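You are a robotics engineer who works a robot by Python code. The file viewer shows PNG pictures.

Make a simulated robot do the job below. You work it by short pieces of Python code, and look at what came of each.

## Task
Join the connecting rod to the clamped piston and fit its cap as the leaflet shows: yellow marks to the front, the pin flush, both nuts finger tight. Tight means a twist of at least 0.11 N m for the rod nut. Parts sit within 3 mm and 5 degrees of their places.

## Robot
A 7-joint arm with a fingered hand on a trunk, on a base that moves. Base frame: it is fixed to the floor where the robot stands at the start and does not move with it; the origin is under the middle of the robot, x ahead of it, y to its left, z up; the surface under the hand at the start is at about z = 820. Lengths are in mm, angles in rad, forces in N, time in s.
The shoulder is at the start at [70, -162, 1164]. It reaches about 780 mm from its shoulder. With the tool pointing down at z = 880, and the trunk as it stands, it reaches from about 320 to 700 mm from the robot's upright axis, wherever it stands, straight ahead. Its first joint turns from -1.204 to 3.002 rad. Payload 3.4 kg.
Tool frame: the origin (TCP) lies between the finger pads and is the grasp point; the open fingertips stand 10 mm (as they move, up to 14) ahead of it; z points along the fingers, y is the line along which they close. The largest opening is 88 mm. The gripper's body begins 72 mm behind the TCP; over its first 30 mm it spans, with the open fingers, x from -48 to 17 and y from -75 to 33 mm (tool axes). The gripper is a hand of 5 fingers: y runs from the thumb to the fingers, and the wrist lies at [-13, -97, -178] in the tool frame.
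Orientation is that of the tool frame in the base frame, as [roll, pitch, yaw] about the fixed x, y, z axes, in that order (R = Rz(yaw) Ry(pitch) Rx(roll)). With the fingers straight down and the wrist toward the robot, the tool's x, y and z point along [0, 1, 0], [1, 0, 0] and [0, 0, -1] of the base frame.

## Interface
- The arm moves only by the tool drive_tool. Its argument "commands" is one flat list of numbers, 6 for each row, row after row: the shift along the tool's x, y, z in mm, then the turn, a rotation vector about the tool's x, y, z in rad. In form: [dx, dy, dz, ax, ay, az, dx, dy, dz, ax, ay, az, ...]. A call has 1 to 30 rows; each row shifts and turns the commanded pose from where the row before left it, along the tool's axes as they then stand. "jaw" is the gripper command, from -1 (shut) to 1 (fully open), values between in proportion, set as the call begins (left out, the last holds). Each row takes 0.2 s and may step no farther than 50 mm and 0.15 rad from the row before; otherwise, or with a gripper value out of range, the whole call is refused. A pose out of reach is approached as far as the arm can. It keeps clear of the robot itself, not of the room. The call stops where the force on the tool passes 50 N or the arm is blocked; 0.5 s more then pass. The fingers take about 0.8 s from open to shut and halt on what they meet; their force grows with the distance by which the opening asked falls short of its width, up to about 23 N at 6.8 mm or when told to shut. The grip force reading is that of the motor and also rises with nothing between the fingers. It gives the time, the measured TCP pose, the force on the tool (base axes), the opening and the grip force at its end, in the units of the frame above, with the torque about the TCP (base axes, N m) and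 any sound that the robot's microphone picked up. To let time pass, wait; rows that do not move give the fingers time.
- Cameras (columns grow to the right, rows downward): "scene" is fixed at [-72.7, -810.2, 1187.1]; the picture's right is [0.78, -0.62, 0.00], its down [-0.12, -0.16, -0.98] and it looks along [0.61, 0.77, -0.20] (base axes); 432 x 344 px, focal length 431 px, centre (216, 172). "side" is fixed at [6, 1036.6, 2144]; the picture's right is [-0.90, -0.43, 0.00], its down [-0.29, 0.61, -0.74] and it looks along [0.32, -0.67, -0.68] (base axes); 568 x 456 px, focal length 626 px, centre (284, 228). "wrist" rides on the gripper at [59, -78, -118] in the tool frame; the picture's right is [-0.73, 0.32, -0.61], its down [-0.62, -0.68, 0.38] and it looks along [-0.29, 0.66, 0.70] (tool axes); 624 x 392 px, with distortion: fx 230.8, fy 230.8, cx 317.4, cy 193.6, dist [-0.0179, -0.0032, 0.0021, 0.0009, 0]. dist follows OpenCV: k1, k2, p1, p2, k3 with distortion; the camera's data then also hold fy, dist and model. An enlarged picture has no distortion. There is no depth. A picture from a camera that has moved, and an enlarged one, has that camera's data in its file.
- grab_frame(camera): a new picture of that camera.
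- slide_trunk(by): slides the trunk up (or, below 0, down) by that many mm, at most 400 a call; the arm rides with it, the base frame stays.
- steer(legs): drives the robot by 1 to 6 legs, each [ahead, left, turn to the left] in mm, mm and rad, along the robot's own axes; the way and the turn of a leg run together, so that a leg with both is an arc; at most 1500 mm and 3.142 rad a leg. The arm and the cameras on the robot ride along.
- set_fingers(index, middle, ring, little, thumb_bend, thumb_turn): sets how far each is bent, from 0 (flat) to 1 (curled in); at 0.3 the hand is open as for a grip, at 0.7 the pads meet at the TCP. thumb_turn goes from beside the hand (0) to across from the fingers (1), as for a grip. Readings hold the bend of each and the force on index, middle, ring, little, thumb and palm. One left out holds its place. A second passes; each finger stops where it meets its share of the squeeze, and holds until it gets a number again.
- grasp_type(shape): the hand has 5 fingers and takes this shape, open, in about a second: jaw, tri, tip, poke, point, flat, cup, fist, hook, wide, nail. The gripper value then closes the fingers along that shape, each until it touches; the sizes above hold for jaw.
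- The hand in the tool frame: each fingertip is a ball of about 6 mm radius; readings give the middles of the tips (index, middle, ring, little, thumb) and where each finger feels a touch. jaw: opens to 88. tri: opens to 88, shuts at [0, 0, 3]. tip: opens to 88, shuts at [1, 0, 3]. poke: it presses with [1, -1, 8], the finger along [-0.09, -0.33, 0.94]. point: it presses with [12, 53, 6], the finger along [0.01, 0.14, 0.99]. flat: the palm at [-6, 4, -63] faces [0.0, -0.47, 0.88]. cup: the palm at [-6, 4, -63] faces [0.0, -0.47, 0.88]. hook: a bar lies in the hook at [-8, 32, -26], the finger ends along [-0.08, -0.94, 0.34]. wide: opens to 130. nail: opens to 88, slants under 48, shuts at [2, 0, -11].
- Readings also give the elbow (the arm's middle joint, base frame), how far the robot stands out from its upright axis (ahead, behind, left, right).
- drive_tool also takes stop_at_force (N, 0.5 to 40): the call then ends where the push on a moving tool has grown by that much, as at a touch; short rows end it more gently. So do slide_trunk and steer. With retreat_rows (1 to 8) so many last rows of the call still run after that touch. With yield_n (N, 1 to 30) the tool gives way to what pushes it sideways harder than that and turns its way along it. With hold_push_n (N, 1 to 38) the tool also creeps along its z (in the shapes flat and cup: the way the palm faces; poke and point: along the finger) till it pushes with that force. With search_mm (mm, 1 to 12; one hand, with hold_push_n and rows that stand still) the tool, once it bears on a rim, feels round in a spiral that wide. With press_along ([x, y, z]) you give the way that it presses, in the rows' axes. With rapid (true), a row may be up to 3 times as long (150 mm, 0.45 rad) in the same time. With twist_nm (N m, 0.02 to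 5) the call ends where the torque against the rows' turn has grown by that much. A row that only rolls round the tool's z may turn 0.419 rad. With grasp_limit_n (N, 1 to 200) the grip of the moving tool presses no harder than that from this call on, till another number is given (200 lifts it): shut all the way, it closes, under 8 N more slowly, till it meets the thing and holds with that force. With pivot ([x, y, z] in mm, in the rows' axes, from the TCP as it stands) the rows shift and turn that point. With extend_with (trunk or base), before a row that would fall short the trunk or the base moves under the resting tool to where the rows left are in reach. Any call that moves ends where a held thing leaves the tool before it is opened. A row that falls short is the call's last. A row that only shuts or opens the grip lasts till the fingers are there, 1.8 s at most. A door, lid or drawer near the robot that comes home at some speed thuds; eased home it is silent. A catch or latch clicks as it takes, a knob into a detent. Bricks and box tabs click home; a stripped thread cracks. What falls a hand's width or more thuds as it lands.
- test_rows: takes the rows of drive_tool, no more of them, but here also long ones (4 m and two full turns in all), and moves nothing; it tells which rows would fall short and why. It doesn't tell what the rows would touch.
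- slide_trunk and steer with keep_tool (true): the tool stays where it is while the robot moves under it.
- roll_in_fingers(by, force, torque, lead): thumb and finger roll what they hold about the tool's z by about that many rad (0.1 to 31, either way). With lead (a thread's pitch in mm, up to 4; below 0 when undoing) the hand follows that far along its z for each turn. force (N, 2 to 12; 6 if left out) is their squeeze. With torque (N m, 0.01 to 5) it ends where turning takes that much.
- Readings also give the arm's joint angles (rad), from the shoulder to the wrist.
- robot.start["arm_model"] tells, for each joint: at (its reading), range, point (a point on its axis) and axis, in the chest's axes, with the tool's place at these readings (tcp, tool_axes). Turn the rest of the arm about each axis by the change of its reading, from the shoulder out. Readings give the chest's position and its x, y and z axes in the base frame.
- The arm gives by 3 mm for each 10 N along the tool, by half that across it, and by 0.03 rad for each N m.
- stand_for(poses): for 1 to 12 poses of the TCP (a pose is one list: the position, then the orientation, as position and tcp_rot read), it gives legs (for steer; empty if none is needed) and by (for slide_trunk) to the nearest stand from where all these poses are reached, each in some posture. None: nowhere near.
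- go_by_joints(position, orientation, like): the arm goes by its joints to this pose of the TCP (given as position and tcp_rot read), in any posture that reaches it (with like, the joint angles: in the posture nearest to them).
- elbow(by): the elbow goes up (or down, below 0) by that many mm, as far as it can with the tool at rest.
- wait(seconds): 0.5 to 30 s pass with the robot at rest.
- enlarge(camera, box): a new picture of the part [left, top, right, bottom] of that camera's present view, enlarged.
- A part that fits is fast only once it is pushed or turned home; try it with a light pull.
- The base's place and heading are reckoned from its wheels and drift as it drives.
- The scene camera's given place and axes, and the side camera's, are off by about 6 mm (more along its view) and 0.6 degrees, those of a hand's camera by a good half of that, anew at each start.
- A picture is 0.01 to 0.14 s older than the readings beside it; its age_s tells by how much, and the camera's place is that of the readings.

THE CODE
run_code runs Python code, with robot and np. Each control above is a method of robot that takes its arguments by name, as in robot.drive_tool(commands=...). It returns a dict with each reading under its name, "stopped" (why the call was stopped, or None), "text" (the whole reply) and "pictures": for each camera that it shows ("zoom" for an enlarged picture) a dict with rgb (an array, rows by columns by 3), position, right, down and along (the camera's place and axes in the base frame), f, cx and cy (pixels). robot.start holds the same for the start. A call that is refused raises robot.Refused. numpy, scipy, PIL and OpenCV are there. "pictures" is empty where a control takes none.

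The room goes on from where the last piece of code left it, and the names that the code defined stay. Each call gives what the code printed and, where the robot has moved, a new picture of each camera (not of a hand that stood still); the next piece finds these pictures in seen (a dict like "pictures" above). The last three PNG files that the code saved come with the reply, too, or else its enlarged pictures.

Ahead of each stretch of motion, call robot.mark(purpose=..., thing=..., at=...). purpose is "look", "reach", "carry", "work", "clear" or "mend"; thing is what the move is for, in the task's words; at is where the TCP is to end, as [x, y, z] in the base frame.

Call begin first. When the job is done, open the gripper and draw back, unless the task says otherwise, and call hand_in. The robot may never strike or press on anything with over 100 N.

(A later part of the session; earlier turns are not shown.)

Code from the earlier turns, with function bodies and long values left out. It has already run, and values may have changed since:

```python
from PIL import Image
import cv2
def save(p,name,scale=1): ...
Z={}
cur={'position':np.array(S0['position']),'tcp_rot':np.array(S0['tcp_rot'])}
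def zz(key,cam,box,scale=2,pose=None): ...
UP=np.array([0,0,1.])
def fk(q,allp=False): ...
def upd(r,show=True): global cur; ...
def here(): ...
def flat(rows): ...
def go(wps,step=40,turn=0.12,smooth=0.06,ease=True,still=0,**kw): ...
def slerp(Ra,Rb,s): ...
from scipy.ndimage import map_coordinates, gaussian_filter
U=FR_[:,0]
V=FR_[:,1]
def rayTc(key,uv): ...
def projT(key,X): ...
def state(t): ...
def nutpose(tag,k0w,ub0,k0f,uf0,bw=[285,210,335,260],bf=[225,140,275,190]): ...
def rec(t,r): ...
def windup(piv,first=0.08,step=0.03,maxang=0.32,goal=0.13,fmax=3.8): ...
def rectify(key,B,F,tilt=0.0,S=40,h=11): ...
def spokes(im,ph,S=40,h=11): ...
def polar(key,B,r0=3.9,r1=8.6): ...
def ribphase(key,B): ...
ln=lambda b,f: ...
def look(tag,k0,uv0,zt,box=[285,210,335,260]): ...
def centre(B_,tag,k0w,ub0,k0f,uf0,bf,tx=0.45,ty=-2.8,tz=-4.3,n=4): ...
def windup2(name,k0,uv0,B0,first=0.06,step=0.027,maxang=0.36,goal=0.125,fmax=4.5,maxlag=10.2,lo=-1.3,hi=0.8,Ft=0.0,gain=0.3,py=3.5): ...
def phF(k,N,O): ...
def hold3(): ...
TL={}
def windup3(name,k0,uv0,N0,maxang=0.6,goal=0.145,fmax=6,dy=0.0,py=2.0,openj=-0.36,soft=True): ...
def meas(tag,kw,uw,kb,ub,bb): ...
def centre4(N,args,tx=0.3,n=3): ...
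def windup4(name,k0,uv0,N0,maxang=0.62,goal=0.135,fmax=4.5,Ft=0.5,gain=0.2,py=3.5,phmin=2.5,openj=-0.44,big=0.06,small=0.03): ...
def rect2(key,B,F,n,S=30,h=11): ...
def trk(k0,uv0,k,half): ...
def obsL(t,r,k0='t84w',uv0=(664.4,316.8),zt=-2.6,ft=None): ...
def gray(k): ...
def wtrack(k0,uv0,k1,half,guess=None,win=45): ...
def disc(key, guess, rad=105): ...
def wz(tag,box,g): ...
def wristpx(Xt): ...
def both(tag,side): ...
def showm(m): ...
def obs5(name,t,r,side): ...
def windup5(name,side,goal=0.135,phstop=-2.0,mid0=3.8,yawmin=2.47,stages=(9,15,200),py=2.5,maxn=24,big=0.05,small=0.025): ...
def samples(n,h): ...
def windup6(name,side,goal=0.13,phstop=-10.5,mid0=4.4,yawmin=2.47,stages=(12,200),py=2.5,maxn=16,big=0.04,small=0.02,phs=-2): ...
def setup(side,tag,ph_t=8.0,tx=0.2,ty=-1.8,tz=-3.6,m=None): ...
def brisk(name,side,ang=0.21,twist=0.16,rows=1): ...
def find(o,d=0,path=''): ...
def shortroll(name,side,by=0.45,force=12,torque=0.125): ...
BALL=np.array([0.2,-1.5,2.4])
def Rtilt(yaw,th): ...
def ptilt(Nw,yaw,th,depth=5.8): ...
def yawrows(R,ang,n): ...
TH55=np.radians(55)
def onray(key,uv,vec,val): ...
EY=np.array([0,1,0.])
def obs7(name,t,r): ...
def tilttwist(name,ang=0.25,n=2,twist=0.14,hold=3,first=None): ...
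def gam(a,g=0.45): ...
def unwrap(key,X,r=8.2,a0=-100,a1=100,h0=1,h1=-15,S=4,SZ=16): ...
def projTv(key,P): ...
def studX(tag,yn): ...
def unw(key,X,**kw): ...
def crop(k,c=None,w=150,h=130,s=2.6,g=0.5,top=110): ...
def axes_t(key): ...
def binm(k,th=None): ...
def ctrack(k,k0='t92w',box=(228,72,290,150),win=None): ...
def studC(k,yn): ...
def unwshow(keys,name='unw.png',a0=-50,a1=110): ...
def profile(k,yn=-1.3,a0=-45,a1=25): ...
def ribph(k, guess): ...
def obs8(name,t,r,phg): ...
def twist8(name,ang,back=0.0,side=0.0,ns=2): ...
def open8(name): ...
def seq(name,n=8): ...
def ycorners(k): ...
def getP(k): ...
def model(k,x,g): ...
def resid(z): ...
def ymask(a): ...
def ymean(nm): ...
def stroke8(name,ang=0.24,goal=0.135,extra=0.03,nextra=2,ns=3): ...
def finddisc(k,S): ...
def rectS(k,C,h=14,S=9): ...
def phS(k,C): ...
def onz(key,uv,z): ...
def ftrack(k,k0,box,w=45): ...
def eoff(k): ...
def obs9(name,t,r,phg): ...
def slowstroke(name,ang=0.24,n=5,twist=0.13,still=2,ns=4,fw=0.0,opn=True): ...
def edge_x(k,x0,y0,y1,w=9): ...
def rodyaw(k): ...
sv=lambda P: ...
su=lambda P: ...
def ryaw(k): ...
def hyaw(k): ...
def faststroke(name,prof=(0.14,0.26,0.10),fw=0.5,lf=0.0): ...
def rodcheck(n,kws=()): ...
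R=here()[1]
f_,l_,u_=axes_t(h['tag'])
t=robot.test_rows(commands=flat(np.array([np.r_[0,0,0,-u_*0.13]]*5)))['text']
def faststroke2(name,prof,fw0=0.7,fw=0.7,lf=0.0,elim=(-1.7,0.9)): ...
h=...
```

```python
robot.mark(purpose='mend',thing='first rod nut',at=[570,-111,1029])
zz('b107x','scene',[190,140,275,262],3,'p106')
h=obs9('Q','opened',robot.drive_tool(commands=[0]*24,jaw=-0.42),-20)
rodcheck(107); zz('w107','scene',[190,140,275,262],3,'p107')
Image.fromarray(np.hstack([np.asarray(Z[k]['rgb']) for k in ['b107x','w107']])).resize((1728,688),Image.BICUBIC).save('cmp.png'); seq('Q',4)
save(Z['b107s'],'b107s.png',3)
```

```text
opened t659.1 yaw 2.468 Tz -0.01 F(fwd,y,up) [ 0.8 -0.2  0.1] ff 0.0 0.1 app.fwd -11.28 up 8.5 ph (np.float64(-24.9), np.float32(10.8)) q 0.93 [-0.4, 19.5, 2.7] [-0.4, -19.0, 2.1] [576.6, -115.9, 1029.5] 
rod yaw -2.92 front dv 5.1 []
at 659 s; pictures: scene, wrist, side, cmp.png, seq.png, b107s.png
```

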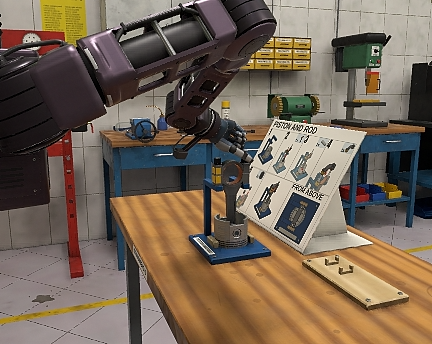

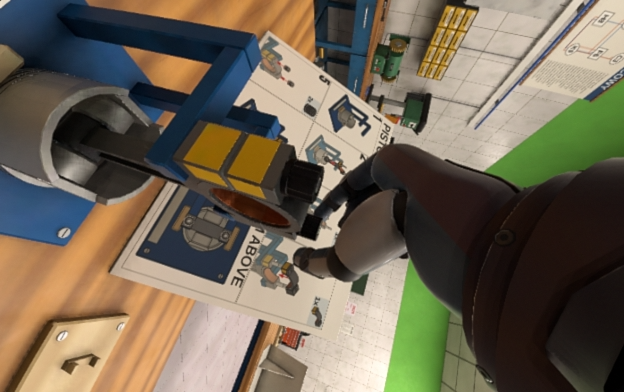

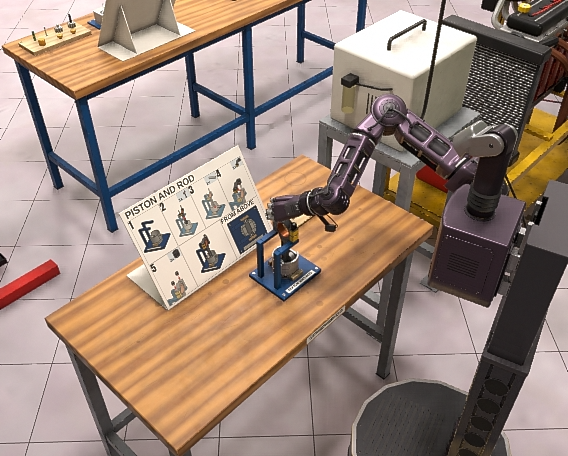

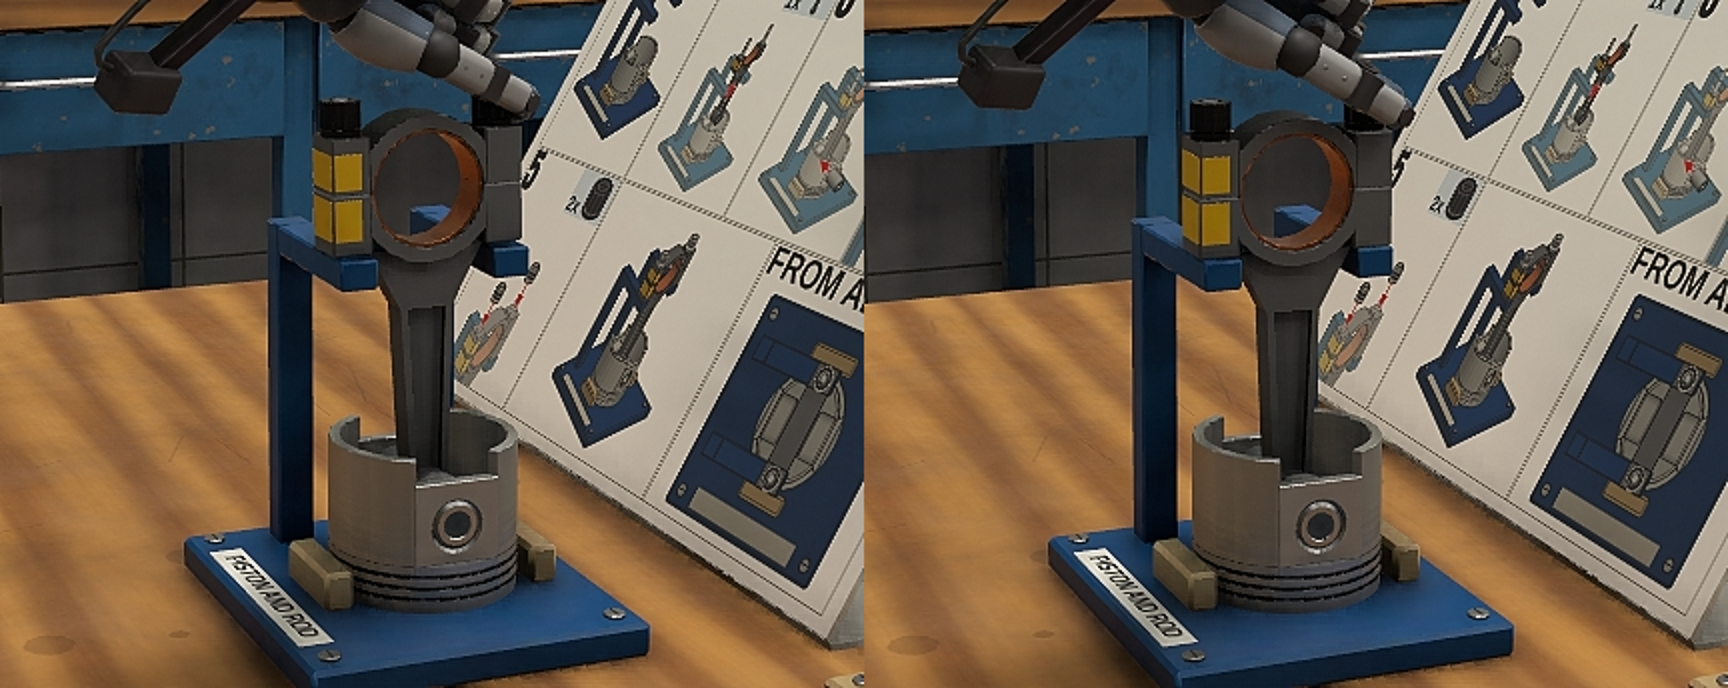

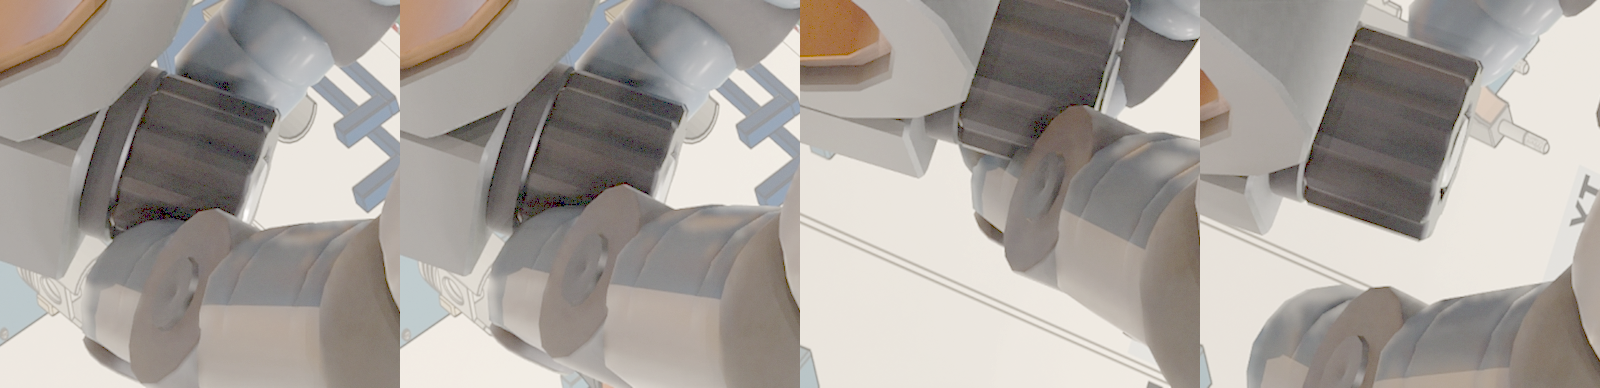

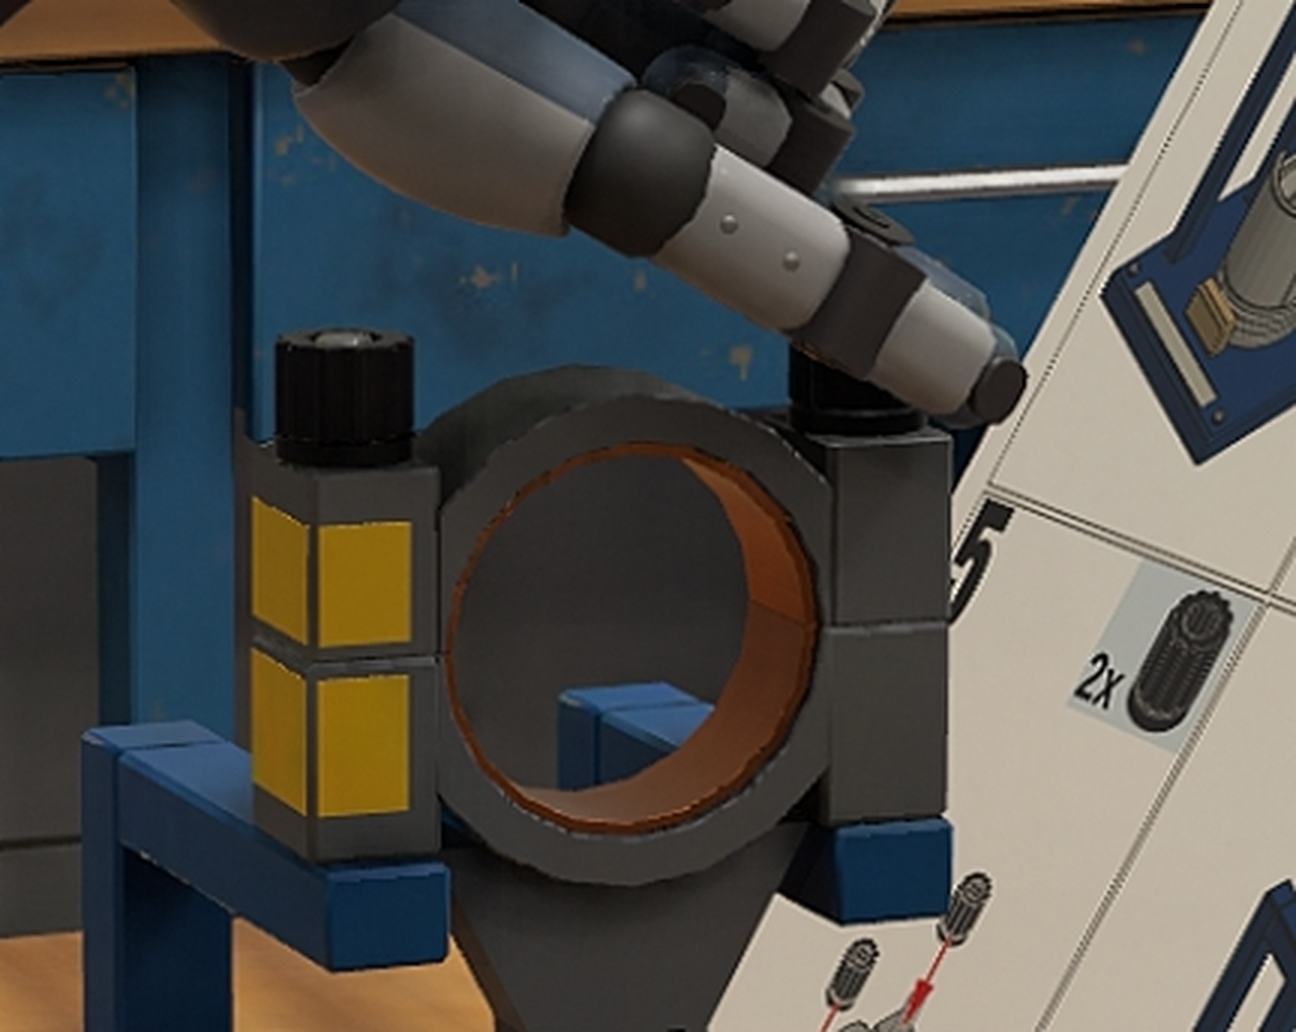

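```python
def silX(k,X0,hh=(-3.5,-2.5,-1.8)):
    # centre the nut's axis between its two outlines, a little under its top
    f_,l_,u_=axes_t(k); g=binm(k); C=rayTc(k,(600,400))[0]; X=X0.copy()
    for it in range(3):
        d=X-C; d-=u_*(d@u_); d/=np.linalg.norm(d); n=np.cross(u_,d); s=np.arange(-12,12.01,0.05); prof=0
        for h_ in hh:
            uv=projT(k,X+u_*h_+s[:,None]*n)/2-0.5; prof=prof+map_coordinates(g,[uv[:,1],uv[:,0]],order=1,mode='nearest')/len(hh)
        lo=np.median(prof[abs(s)<4]); dark_=prof<lo*1.0+28; i0=np.argmin(abs(s))
        idx=np.nonzero(dark_)[0]; a,b=s[idx.min()],s[idx.max()]; X=X+n*(a+b)/2
    return X,round(b-a,2)
def edges(k,X):
    g=unw(k,X,a0=-30,a1=95,S=8,SZ=4,r=8.1,h0=-1.5,h1=-9); p=g.mean(0); return g,p
out=[]
for k,yn,ry in [('P_0',-1.3,-0.79),('P_1',-1.8,-0.79),('Q_a',-4,-0.23),('Q_0',-1.0,-0.23),('Q_5',-1.0,-2.92)]:
    X0=studC(k,yn)[0]
    if k=='Q_5': X0=onray(k,(2*(1452-1200+130),2*160),EY,yn)
    X,w=silX(k,X0); g=unw(k,X,a0=-50,a1=110,S=8,SZ=10,r=8.1)
    print(k,X0.round(1),X.round(1),w,'hyaw %.1f ry %.2f'%(hyaw(k),ry))
    lo,hi=np.percentile(g[30:100,250:650],[1,99]); g=np.clip(60+110*(g-lo)/(hi-lo),0,255).astype(np.uint8); g=cv2.cvtColor(g,cv2.COLOR_GRAY2RGB)
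    for a in range(-50,110,10): cv2.line(g,((a+50)*8,0),((a+50)*8,14 if a%30 else 30),(255,0,0),1)
    cv2.putText(g,k,(5,150),cv2.FONT_HERSHEY_SIMPLEX,0.7,(255,0,0),2); out.append(g)
Image.fromarray(np.vstack(out)).save('unw.png')
```

```text
P_0 [-0.7 -1.3  1.2] [-1.2 -2.6  1.9] 19.65 hyaw 15.2 ry -0.79
P_1 [-5.1 -1.8 -1.1] [-6.  -4.4  0.1] 22.15 hyaw 14.4 ry -0.79
Q_a [ 7.5 -4.  10.3] [ 7.6 -3.8 10.2] 15.85 hyaw 12.9 ry -0.23
Q_0 [-2.4 -1.  -0.4] [-3.3 -3.7  0.9] 22.5 hyaw 12.9 ry -0.23
Q_5 [ 1.1 -1.  -8.2] [ 1.3 -0.4 -8.5] 15.8 hyaw -20.3 ry -2.92
at 659 s; pictures: unw.png
```

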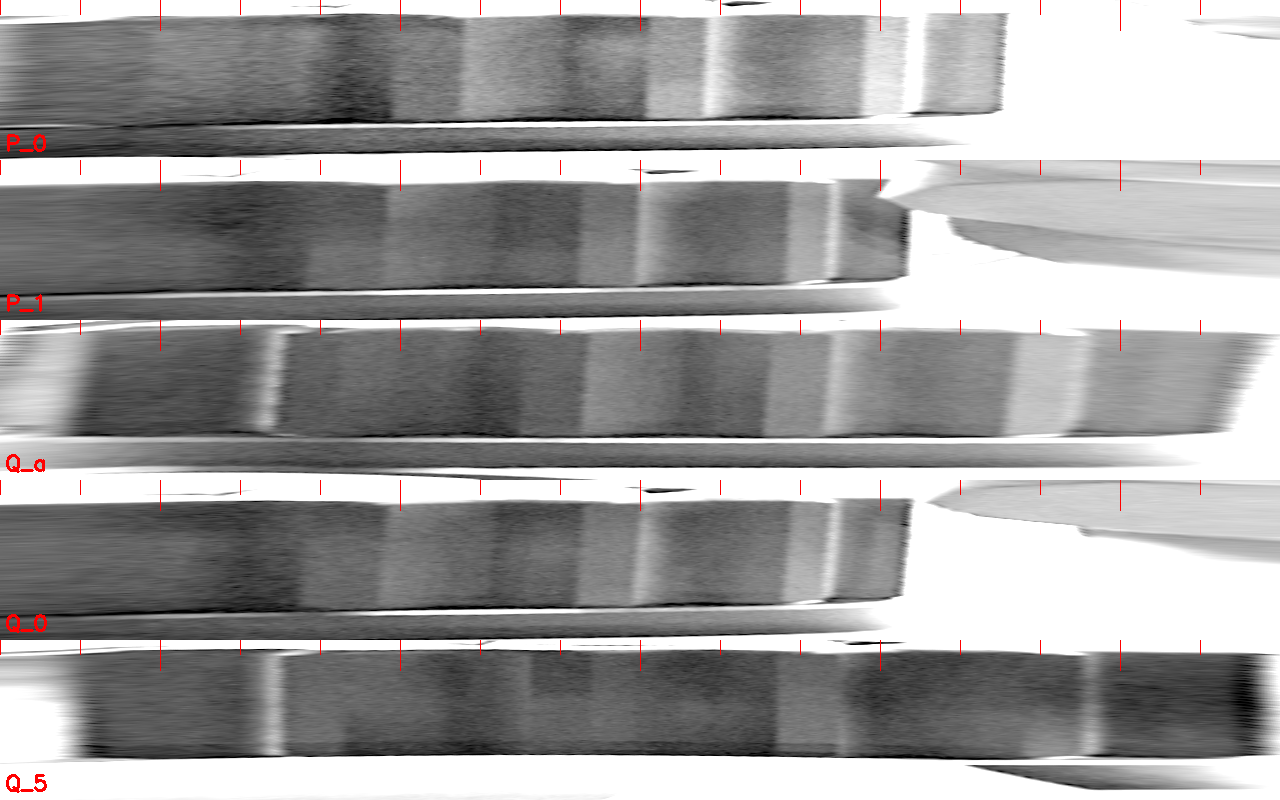

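```python
print(cur['text'][:200])
def rec_(n,t): return [h for h in TL[n] if h['t']==t][0]['cur']
for n,t1 in [('I','twist'),('J','twist'),('M','twist'),('N','twist'),('O','opened'),('P','quick'),('Q','opened')]:
    c0,c1=rec_(n,'g200'),rec_(n,t1); q0,q1=np.array(c0['joint angles']),np.array(c1['joint angles']); qm=(q0+q1)/2; dq=q1-q0
    Rc=np.array(c0['chest axes']).T; dyaw=c0['tcp_rot'][2]-c1['tcp_rot'][2]
    p,R=fk(qm)[:2]; R=Rc@R; lf=R[:,1]; fw=np.cross(lf,UP)
    cols=[]
    for j in range(7):
        d=np.zeros(7); d[j]=dq[j]/dyaw*1e-3; v=Rc@(fk(qm+d)[0]-p)*1e3; cols.append([v@fw,v@lf,v[2]])
    cols=np.array(cols)*1.3*0.03
    print(n,'dq/dyaw',(dq/dyaw).round(2),'dchest',(np.array(c1['chest position'])-c0['chest position']).round(1),c1['stopped'])
    print('    TCP shift (fwd,left,up) if the joint leads by 30 ms at 1.3 rad/s:',' '.join(str(c.round(1)) for c in cols),' wrist sum',cols[4:].sum(0).round(1))
```

```text
clock: 659.1
position: [576.6, -115.9, 1029.5]
tcp_rot: [3.134, 0.963, 2.468]
force: [0.5, -0.7, 0.1]
mean force: [3.67, -0.26, -0.3]
wrist_torque: [-0.02, -0.01, -0.01]
gripper_width: 26.4
finger_for
I dq/dyaw [-0.28 -0.33  0.5  -0.07  1.11 -1.16 -0.18] dchest [-0.8  0.1 -0.2] None
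    TCP shift (fwd,left,up) if the joint leads by 30 ms at 1.3 rad/s: [-1.4 -0.3 -4.6] [-2.8  2.9 -1.5] [-3.   6.3  5.2] [0.9 0.1 0.5] [-0.2 -5.4 -5. ] [ 6.6 -3.6  5. ] [ 0.2 -0.1  0.1]  wrist sum [ 6.5 -9.1  0.2]
J dq/dyaw [-0.06 -0.53  0.26 -0.28  0.9  -0.92  0.31] dchest [ 3.5  0.1 -0.7] None
    TCP shift (fwd,left,up) if the joint leads by 30 ms at 1.3 rad/s: [-0.3 -0.1 -1. ] [-5.7  4.2 -2.1] [-2.   2.7  2.6] [3.5 1.2 1.8] [-0.3 -4.8 -4.6] [ 5.3 -3.3  3.7] [-0.3  0.1 -0.2]  wrist sum [ 4.6 -8.  -1.1]
M dq/dyaw [-0.05 -0.58  0.24 -0.03  0.82 -1.23  0.37] dchest [-0.7  1.7 -0.5] None
    TCP shift (fwd,left,up) if the joint leads by 30 ms at 1.3 rad/s: [-0.3 -0.1 -0.8] [-5.3  5.7 -2.3] [-1.1  2.7  2.8] [0.4 0.  0.2] [-0.7 -3.8 -4.1] [ 7.  -4.9  4.4] [-0.3  0.1 -0.3]  wrist sum [ 6.  -8.5  0. ]
N dq/dyaw [ 0.   -0.6   0.17 -0.03  0.76 -1.16  0.46] dchest [-1.9  0.7  2.3] None
    TCP shift (fwd,left,up) if the joint leads by 30 ms at 1.3 rad/s: [0. 0. 0.] [-5.5  6.  -2.3] [-0.8  1.9  1.9] [0.5 0.  0.2] [-0.7 -3.4 -3.8] [ 6.6 -4.7  4.1] [-0.4  0.2 -0.4]  wrist sum [ 5.5 -8.  -0.1]
O dq/dyaw [-0.02 -0.56  0.19 -0.17  0.78 -1.01  0.41] dchest [ 1.3 -0.7  0.5] None
    TCP shift (fwd,left,up) if the joint leads by 30 ms at 1.3 rad/s: [-0.1 -0.  -0.4] [-5.8  5.1 -2.1] [-1.2  2.1  2.1] [2.4 0.5 1.1] [-0.6 -3.9 -4.1] [ 5.8 -3.9  3.6] [-0.4  0.2 -0.3]  wrist sum [ 4.8 -7.6 -0.7]
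P dq/dyaw [ 0.   -0.49  0.12  0.    0.61 -1.18  0.39] dchest [-2.   2.  -0.9] None
    TCP shift (fwd,left,up) if the joint leads by 30 ms at 1.3 rad/s: [0.  0.  0.1] [-4.9  6.2 -1.6] [-0.5  1.4  1.5] [0. 0. 0.] [-1.  -2.1 -2.9] [ 6.6 -5.6  3.1] [-0.4  0.2 -0.3]  wrist sum [ 5.3 -7.5 -0.1]
Q dq/dyaw [-0.01 -0.46  0.09 -0.08  0.53 -1.1   0.39] dchest [-1.1  0.4 -0.4] None
    TCP shift (fwd,left,up) if the joint leads by 30 ms at 1.3 rad/s: [-0.  -0.  -0.2] [-5.   5.9 -1.4] [-0.4  1.   1.2] [ 1.2 -0.1  0.5] [-0.9 -1.8 -2.6] [ 6.1 -5.5  2.6] [-0.4  0.2 -0.3]  wrist sum [ 4.8 -7.1 -0.3]
at 659 s; pictures: none, as the robot has not moved
```

```python
pR=np.array([566.6,-111.9,1029.6])-U*0.4+V*1.9
robot.mark(purpose='work',thing='first rod nut',at=[float(x) for x in pR])
go([(pR,Rtilt(2.96,TH55))],step=4,turn=0.09,still=1,stop_at_force=6)
TL['R']=[]
h=obs9('R','open',None,7.5)
rodcheck(108,[(h['tag'],h['ph'])])
Image.fromarray(np.hstack([gam(np.asarray(Z[k]['rgb'])) for k in ['P_1',h['tag']]])).save('cmp.png')
```

```text
{'stopped': None, 'clock': 661.1, 'position': [559.3, -103.7, 1026.8], 'tcp_rot': [3.142, 0.956, 2.978], 'force': [0.7, 0.1, -0.9], 'wrist_torque': [0.01, 0.03, -0.01], 'gripper_width': 26.4, 'finger_force': 0.1}
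err [-7.5  6.3 -2.8] [ 0.  4. 18.] q [2.011, 0.454, -2.189, 2.061, 0.319, -0.698, 0.677]
open   t661.1 yaw 2.978 Tz -0.01 F(fwd,y,up) [ 0.7  0.2 -0.9] ff 0.1 0.0 app.fwd 33.30 up 12.0 ph (np.float64(5.4), np.float32(0.4)) q 0.32 [-0.4, 19.5, 2.7] [-0.4, -19.0, 2.1] [559.3, -103.7, 1026.8] 
rod yaw -2.92 front dv 5.1 | front stud [-28.5  -3.6] ph 12.5 (0.5) rel 15.4 [('R_0', np.float64(6.1))]
at 661 s; pictures: scene, wrist, side, b108s.png, b108d.png, cmp.png
```

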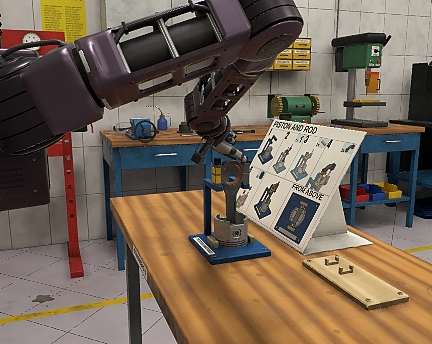

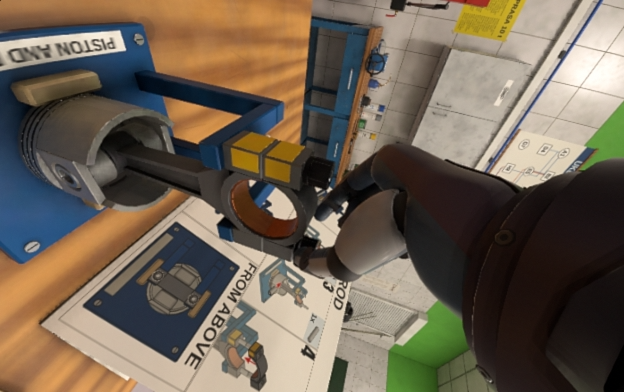

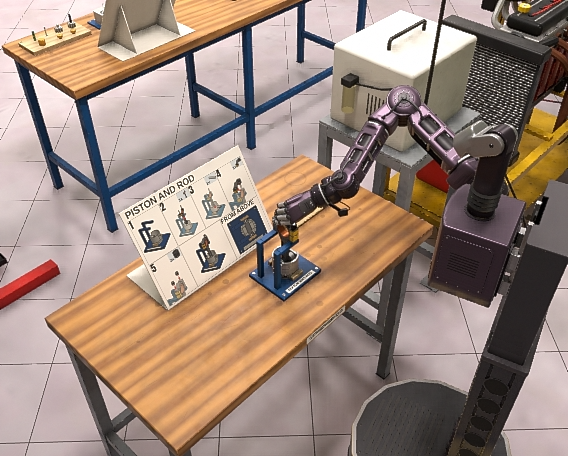

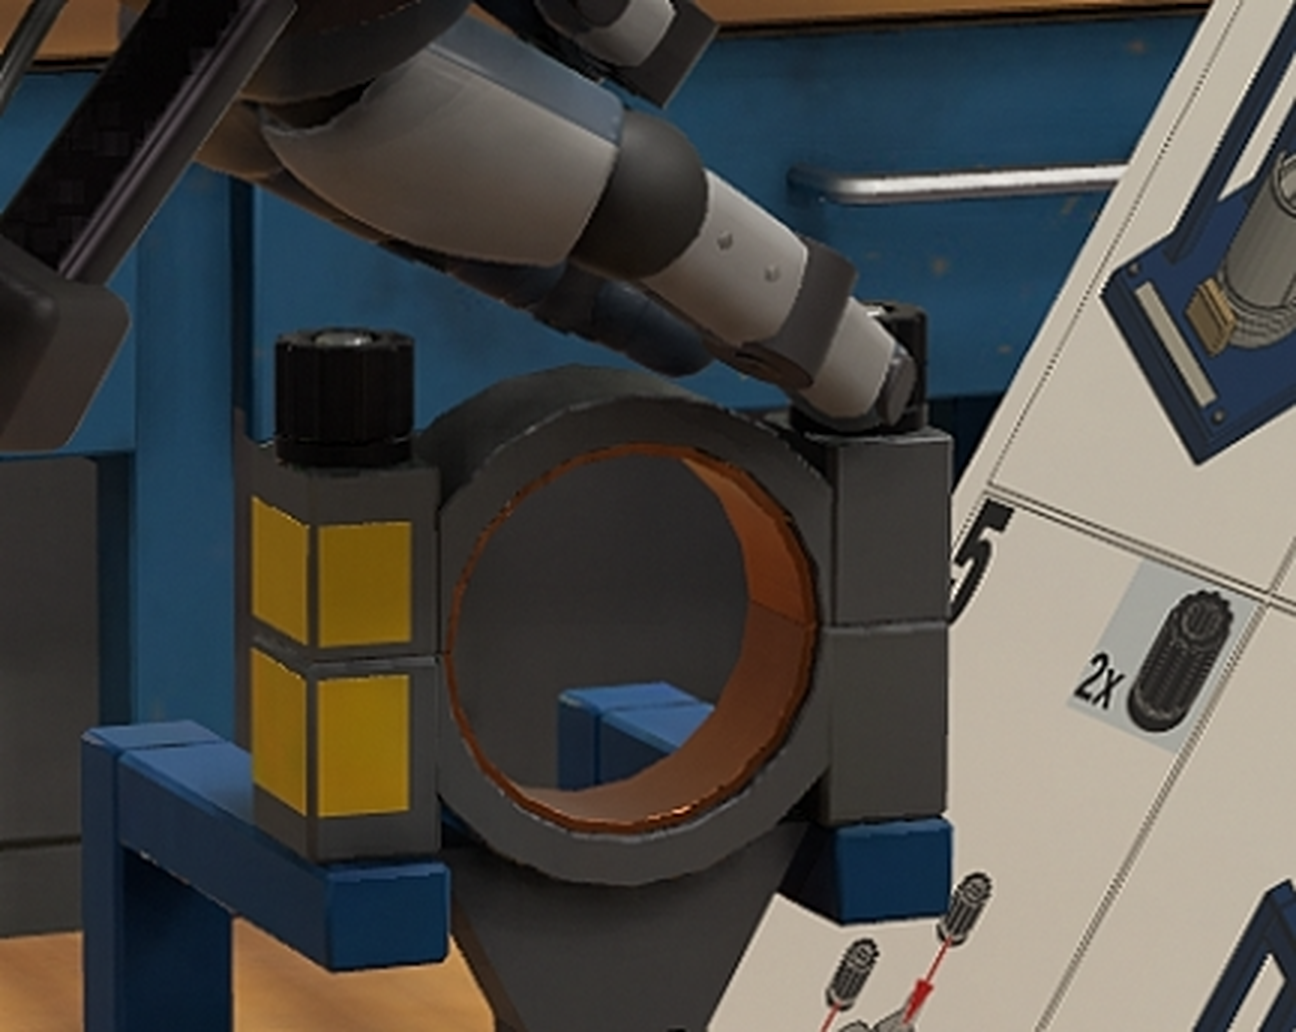

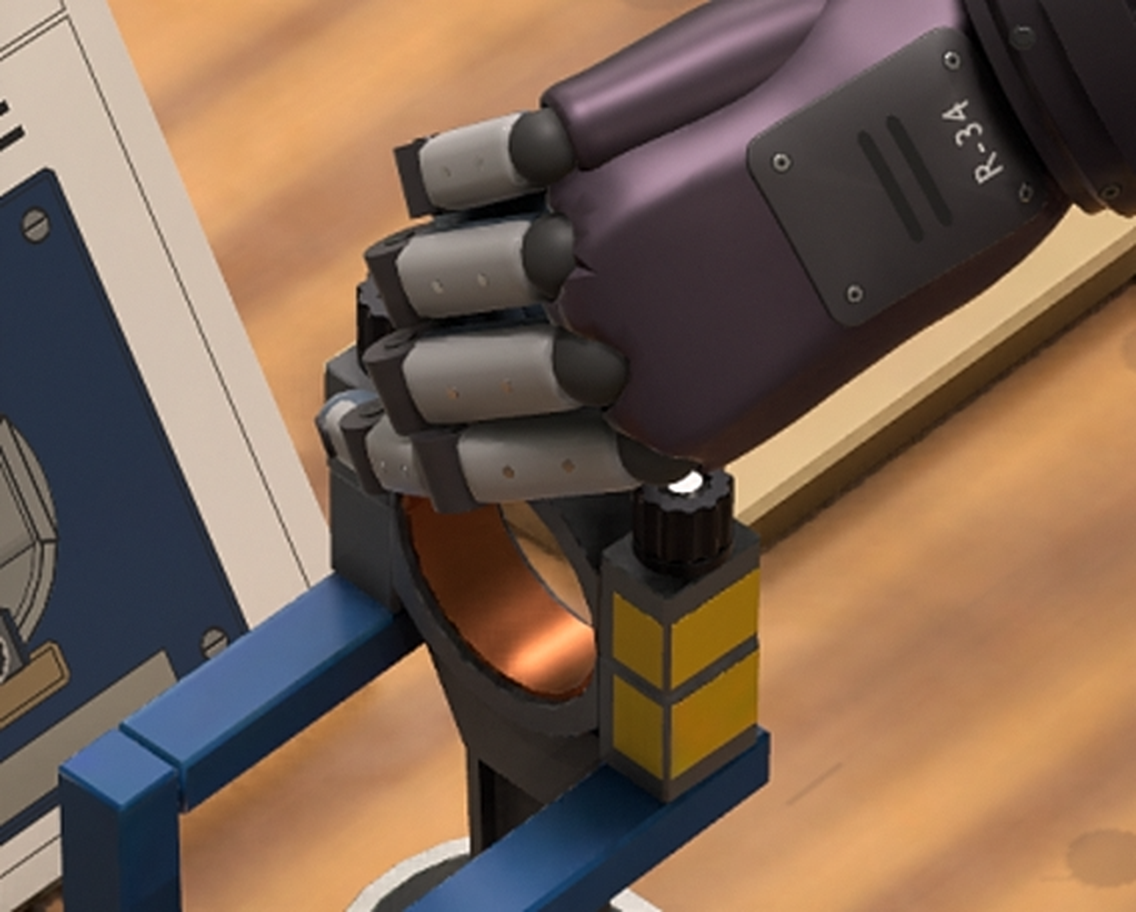

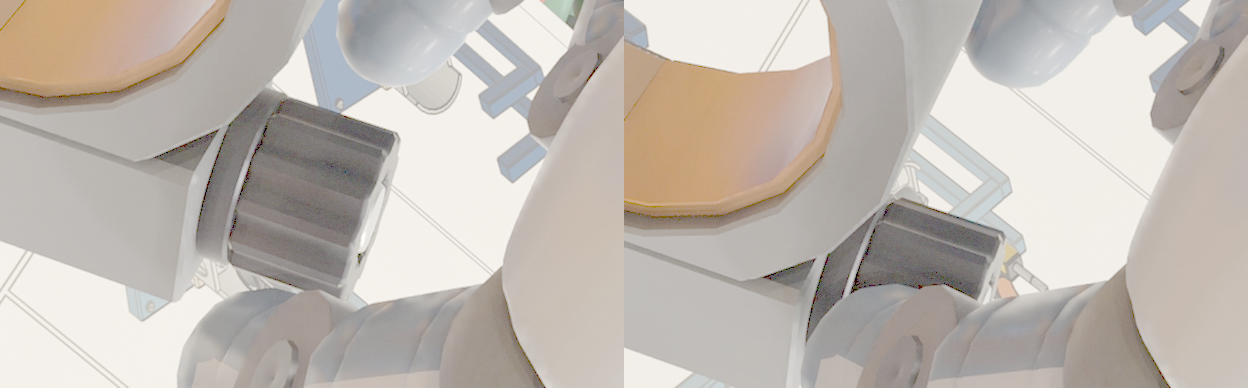

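```python
p0,R0=here(); RR=Rtilt(2.96,TH55)
go([(p0-V*3.5+U*3+UP*2,slerp(R0,RR,0.5)),(pR,RR)],step=3,turn=0.09,still=1,stop_at_force=6)
h=obs9('R','open',None,7.5)
Image.fromarray(np.hstack([gam(np.asarray(Z[k]['rgb'])) for k in ['P_1',h['tag']]])).save('cmp.png')
```

```text
{'stopped': None, 'clock': 662.7, 'position': [566.2, -111.5, 1030.0], 'tcp_rot': [-3.139, 0.963, 2.969], 'force': [1.2, 0.2, -0.5], 'wrist_torque': [-0.03, -0.01, 0.02], 'gripper_width': 26.4, 'finger_force': 0.0}
err [-0.6 -1.5  0.4] [-2. -3.  7.] q [2.018, 0.464, -2.196, 2.04, 0.326, -0.677, 0.663]
open   t662.7 yaw 2.969 Tz  0.02 F(fwd,y,up) [ 1.1  0.4 -0.5] ff 0.0 0.0 app.fwd 0.29 up 4.8 ph (np.float64(6.6), np.float32(18.7)) q 0.87 [-0.4, 19.5, 2.7] [-0.4, -19.0, 2.1] [566.2, -111.5, 1030.0]
at 663 s; pictures: scene, wrist, side, cmp.png
```

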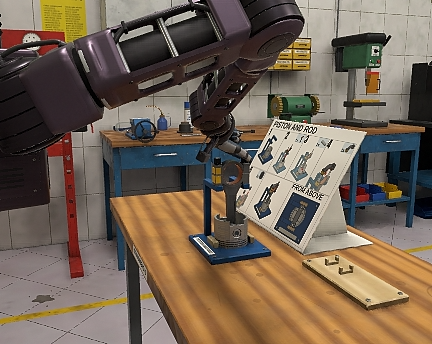

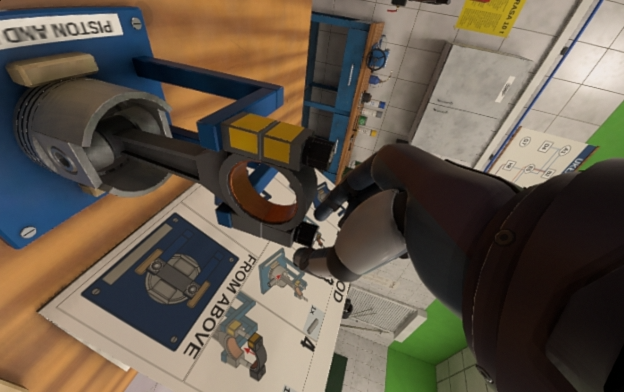

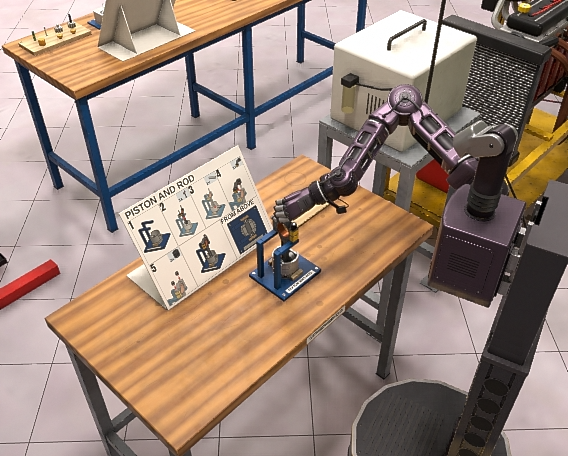

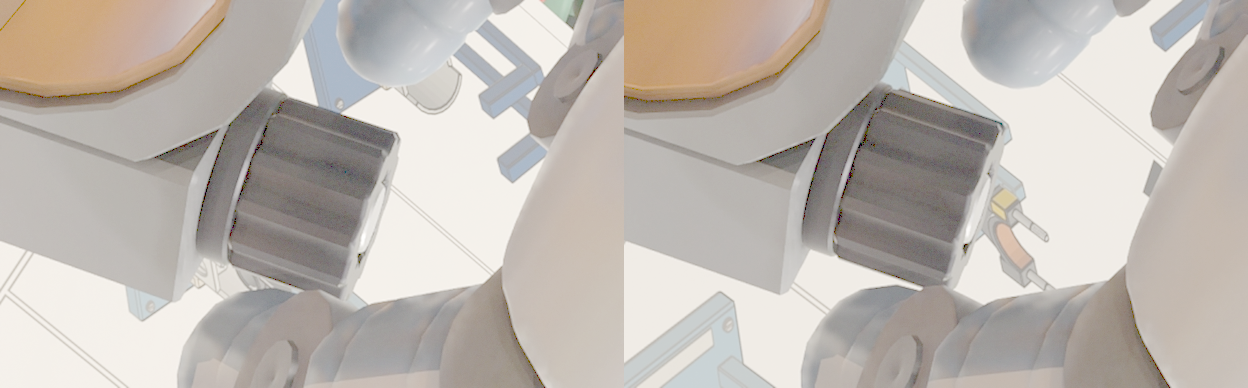

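```python
f_,l_,u_=axes_t(h['tag']); piv=h['X']-u_*h['up']
h=obs9('R','g7',robot.drive_tool(commands=flat(np.array([np.r_[-u_*1.0,u_*0.015],np.zeros(6),np.zeros(6)])),pivot=[float(x) for x in piv],jaw=-1,grasp_limit_n=7),7.5)
zz('b109s','scene',[205,140,262,195],3,'p108'); print(ryaw('b109s'))
Image.fromarray(np.hstack([gam(np.asarray(Z[k]['rgb'])) for k in ['P_2',h['tag']]])).save('cmp.png')
```

```text
g7     t663.8 yaw 2.975 Tz -0.01 F(fwd,y,up) [ 0.7 -0.5 -0.7] ff 4.3 5.0 app.fwd 0.04 up 6.1 ph (np.float64(7.6), np.float32(16.4)) q 0.86 [1.4, 9.8, 3.4] [-0.1, -13.2, 1.3] [566.7, -110.1, 1028.9] 
        e -1.21  I [ 1.3  -0.15] T [-3.32  0.35] N [-0.28  0.12] q 0.68 0.88
(np.float64(-2.9432872287551315), np.float64(5.0806257942928745))
at 664 s; pictures: scene, wrist, side, b109s.png, cmp.png
```

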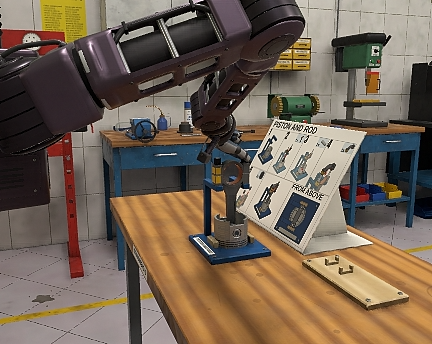

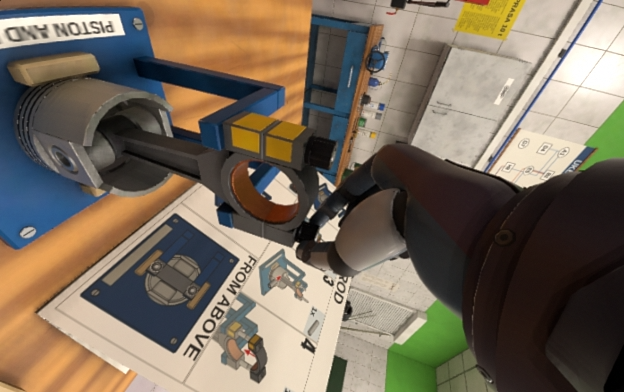

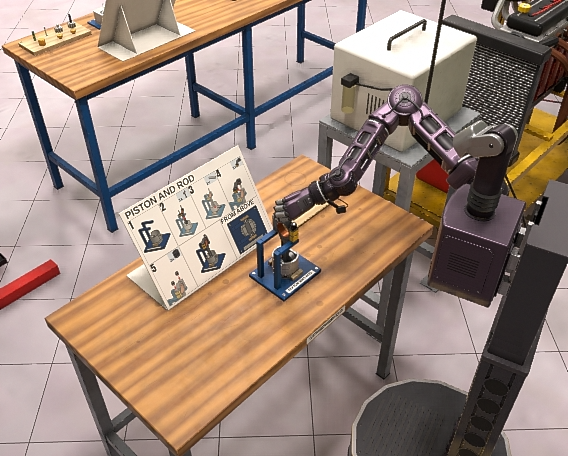

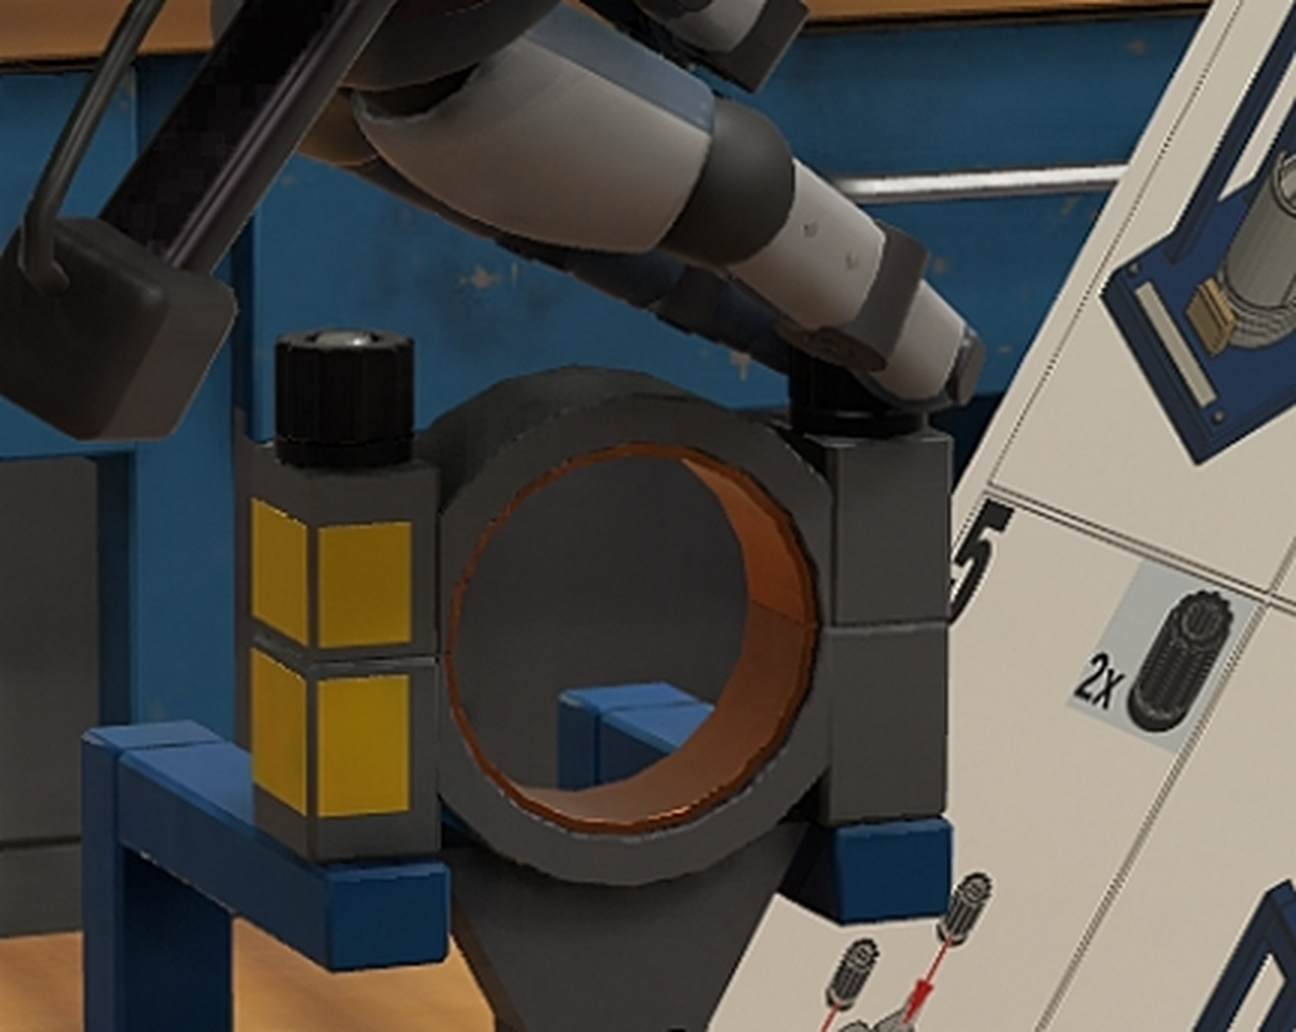

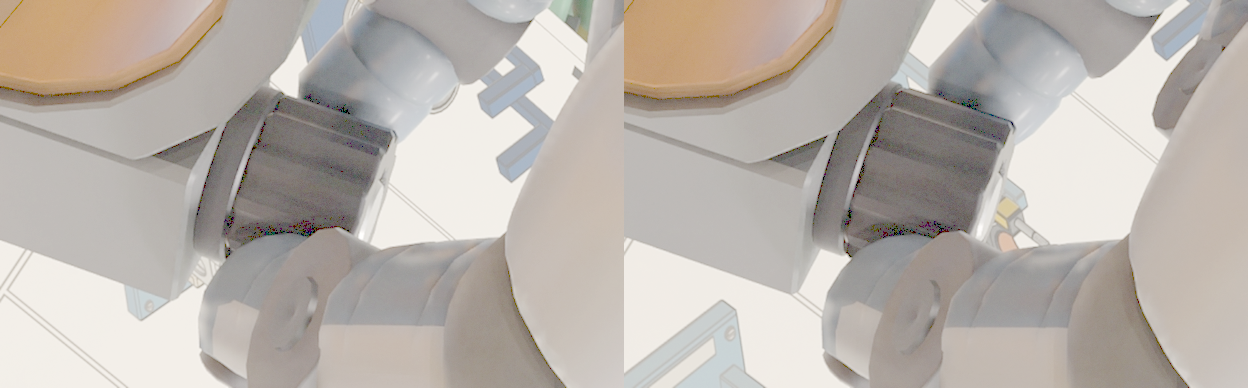

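```python
def jerk(name,prof=(0.27,),fw=0.4,elim=(-0.9,0.9),ns=3):
    H=TL[name]; f_,l_,u_=axes_t(H[-1]['tag'])
    h=obs9(name,'g200',robot.drive_tool(commands=[0]*24,jaw=-1,grasp_limit_n=200),H[-1]['ph'])
    if not(h['e'] is not None and min(h['ff'])>15 and abs(h['F'][0])<3 and elim[0]<h['e']<elim[1]): return open8(name)
    piv=h['X']-u_*h['up']; y0=h['yaw']; p0=h['ph']
    rows=np.array([np.r_[f_*fw*(i==0),-u_*a] for i,a in enumerate(prof)])
    r=robot.drive_tool(commands=flat(rows),pivot=[float(x) for x in piv],rapid=True); upd(r,show=False)
    R=here()[1]; Ff=np.array(cur['force'])@(R@f_); pg=p0+2-np.degrees(y0-cur['tcp_rot'][2]%(2*np.pi))
    print('jerk   t%.1f yaw %.3f Tz %.2f Ffwd %.1f'%(cur['clock'],cur['tcp_rot'][2],cur['wrist_torque'][2],Ff),cur['finger forces'],cur['fingertips'][0],cur['fingertips'][4],cur['position'],cur['stopped'])
    if 'sound' in r['text']: print(r['text'])
    for i in range(ns):
        if abs(Ff)>1.6: break
        h=obs9(name,'hold',robot.wait(seconds=0.5),pg); Ff=h['F'][0]
        if h['e'] is None or abs(h['e'])>1.6: break
    tp=cur['fingertips']
    if tp[0][1]-tp[4][1]>15: return obs9(name,'opened',robot.drive_tool(commands=[0,0,-0.05,0,0,0]*3,jaw=-0.42,stop_at_force=10),pg)
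    print('LOST')
def unwsil(items):
    out=[]
    for k,X0,ry in items:
        X=X0; g=unw(k,X,a0=-50,a1=110,S=8,SZ=10,r=8.1); print(k,X.round(1),'hyaw %.1f ry %.2f'%(hyaw(k),ry))
        lo,hi=np.percentile(g[30:100,250:650],[1,99]); g=np.clip(60+110*(g-lo)/(hi-lo),0,255).astype(np.uint8); g=cv2.cvtColor(g,cv2.COLOR_GRAY2RGB)
        for a in range(-50,110,10): cv2.line(g,((a+50)*8,0),((a+50)*8,14 if a%30 else 30),(255,0,0),1)
        cv2.putText(g,k,(5,150),cv2.FONT_HERSHEY_SIMPLEX,0.7,(255,0,0),2); out.append(g)
    Image.fromarray(np.vstack(out)).save('unw.png')
h=jerk('R')
rodcheck(110); seq('R',4)
```

```text
g200   t665.0 yaw 2.977 Tz  0.03 F(fwd,y,up) [-0.1 -1.6  0.3] ff 21.0 21.8 app.fwd 0.35 up 6.2 ph (np.float64(7.5), np.float32(15.6)) q 0.85 [1.7, 8.9, 2.8] [-0.3, -13.3, 2.7] [566.6, -110.1, 1028.8] 
        e 0.51  I [ 0.37 -0.01] T [-0.32  0.32] N [-0.29  0.2 ] q 0.72 0.92
jerk   t665.7 yaw 2.702 Tz 0.04 Ffwd -2.7 [21.5, 0.0, 0.0, 0.1, 20.4, 0.0] [0.2, 8.2, 2.5] [-0.3, -13.3, 2.7] [565.7, -109.3, 1029.3] None
opened t667.1 yaw 2.705 Tz  0.01 F(fwd,y,up) [-1.2  0.5 -0.1] ff 0.0 0.0 app.fwd -0.70 up 9.0 ph (np.float64(-11.1), np.float32(5.0)) q 0.95 [0.2, 19.8, 3.1] [0.5, -19.3, 2.4] [566.0, -110.1, 1029.5] 
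rod yaw -2.34 front dv 3.6 | front stud [-26.4  -3.6] ph 26.7 (0.7) rel 29.0 []
at 667 s; pictures: scene, wrist, side, b110s.png, b110d.png, seq.png
```

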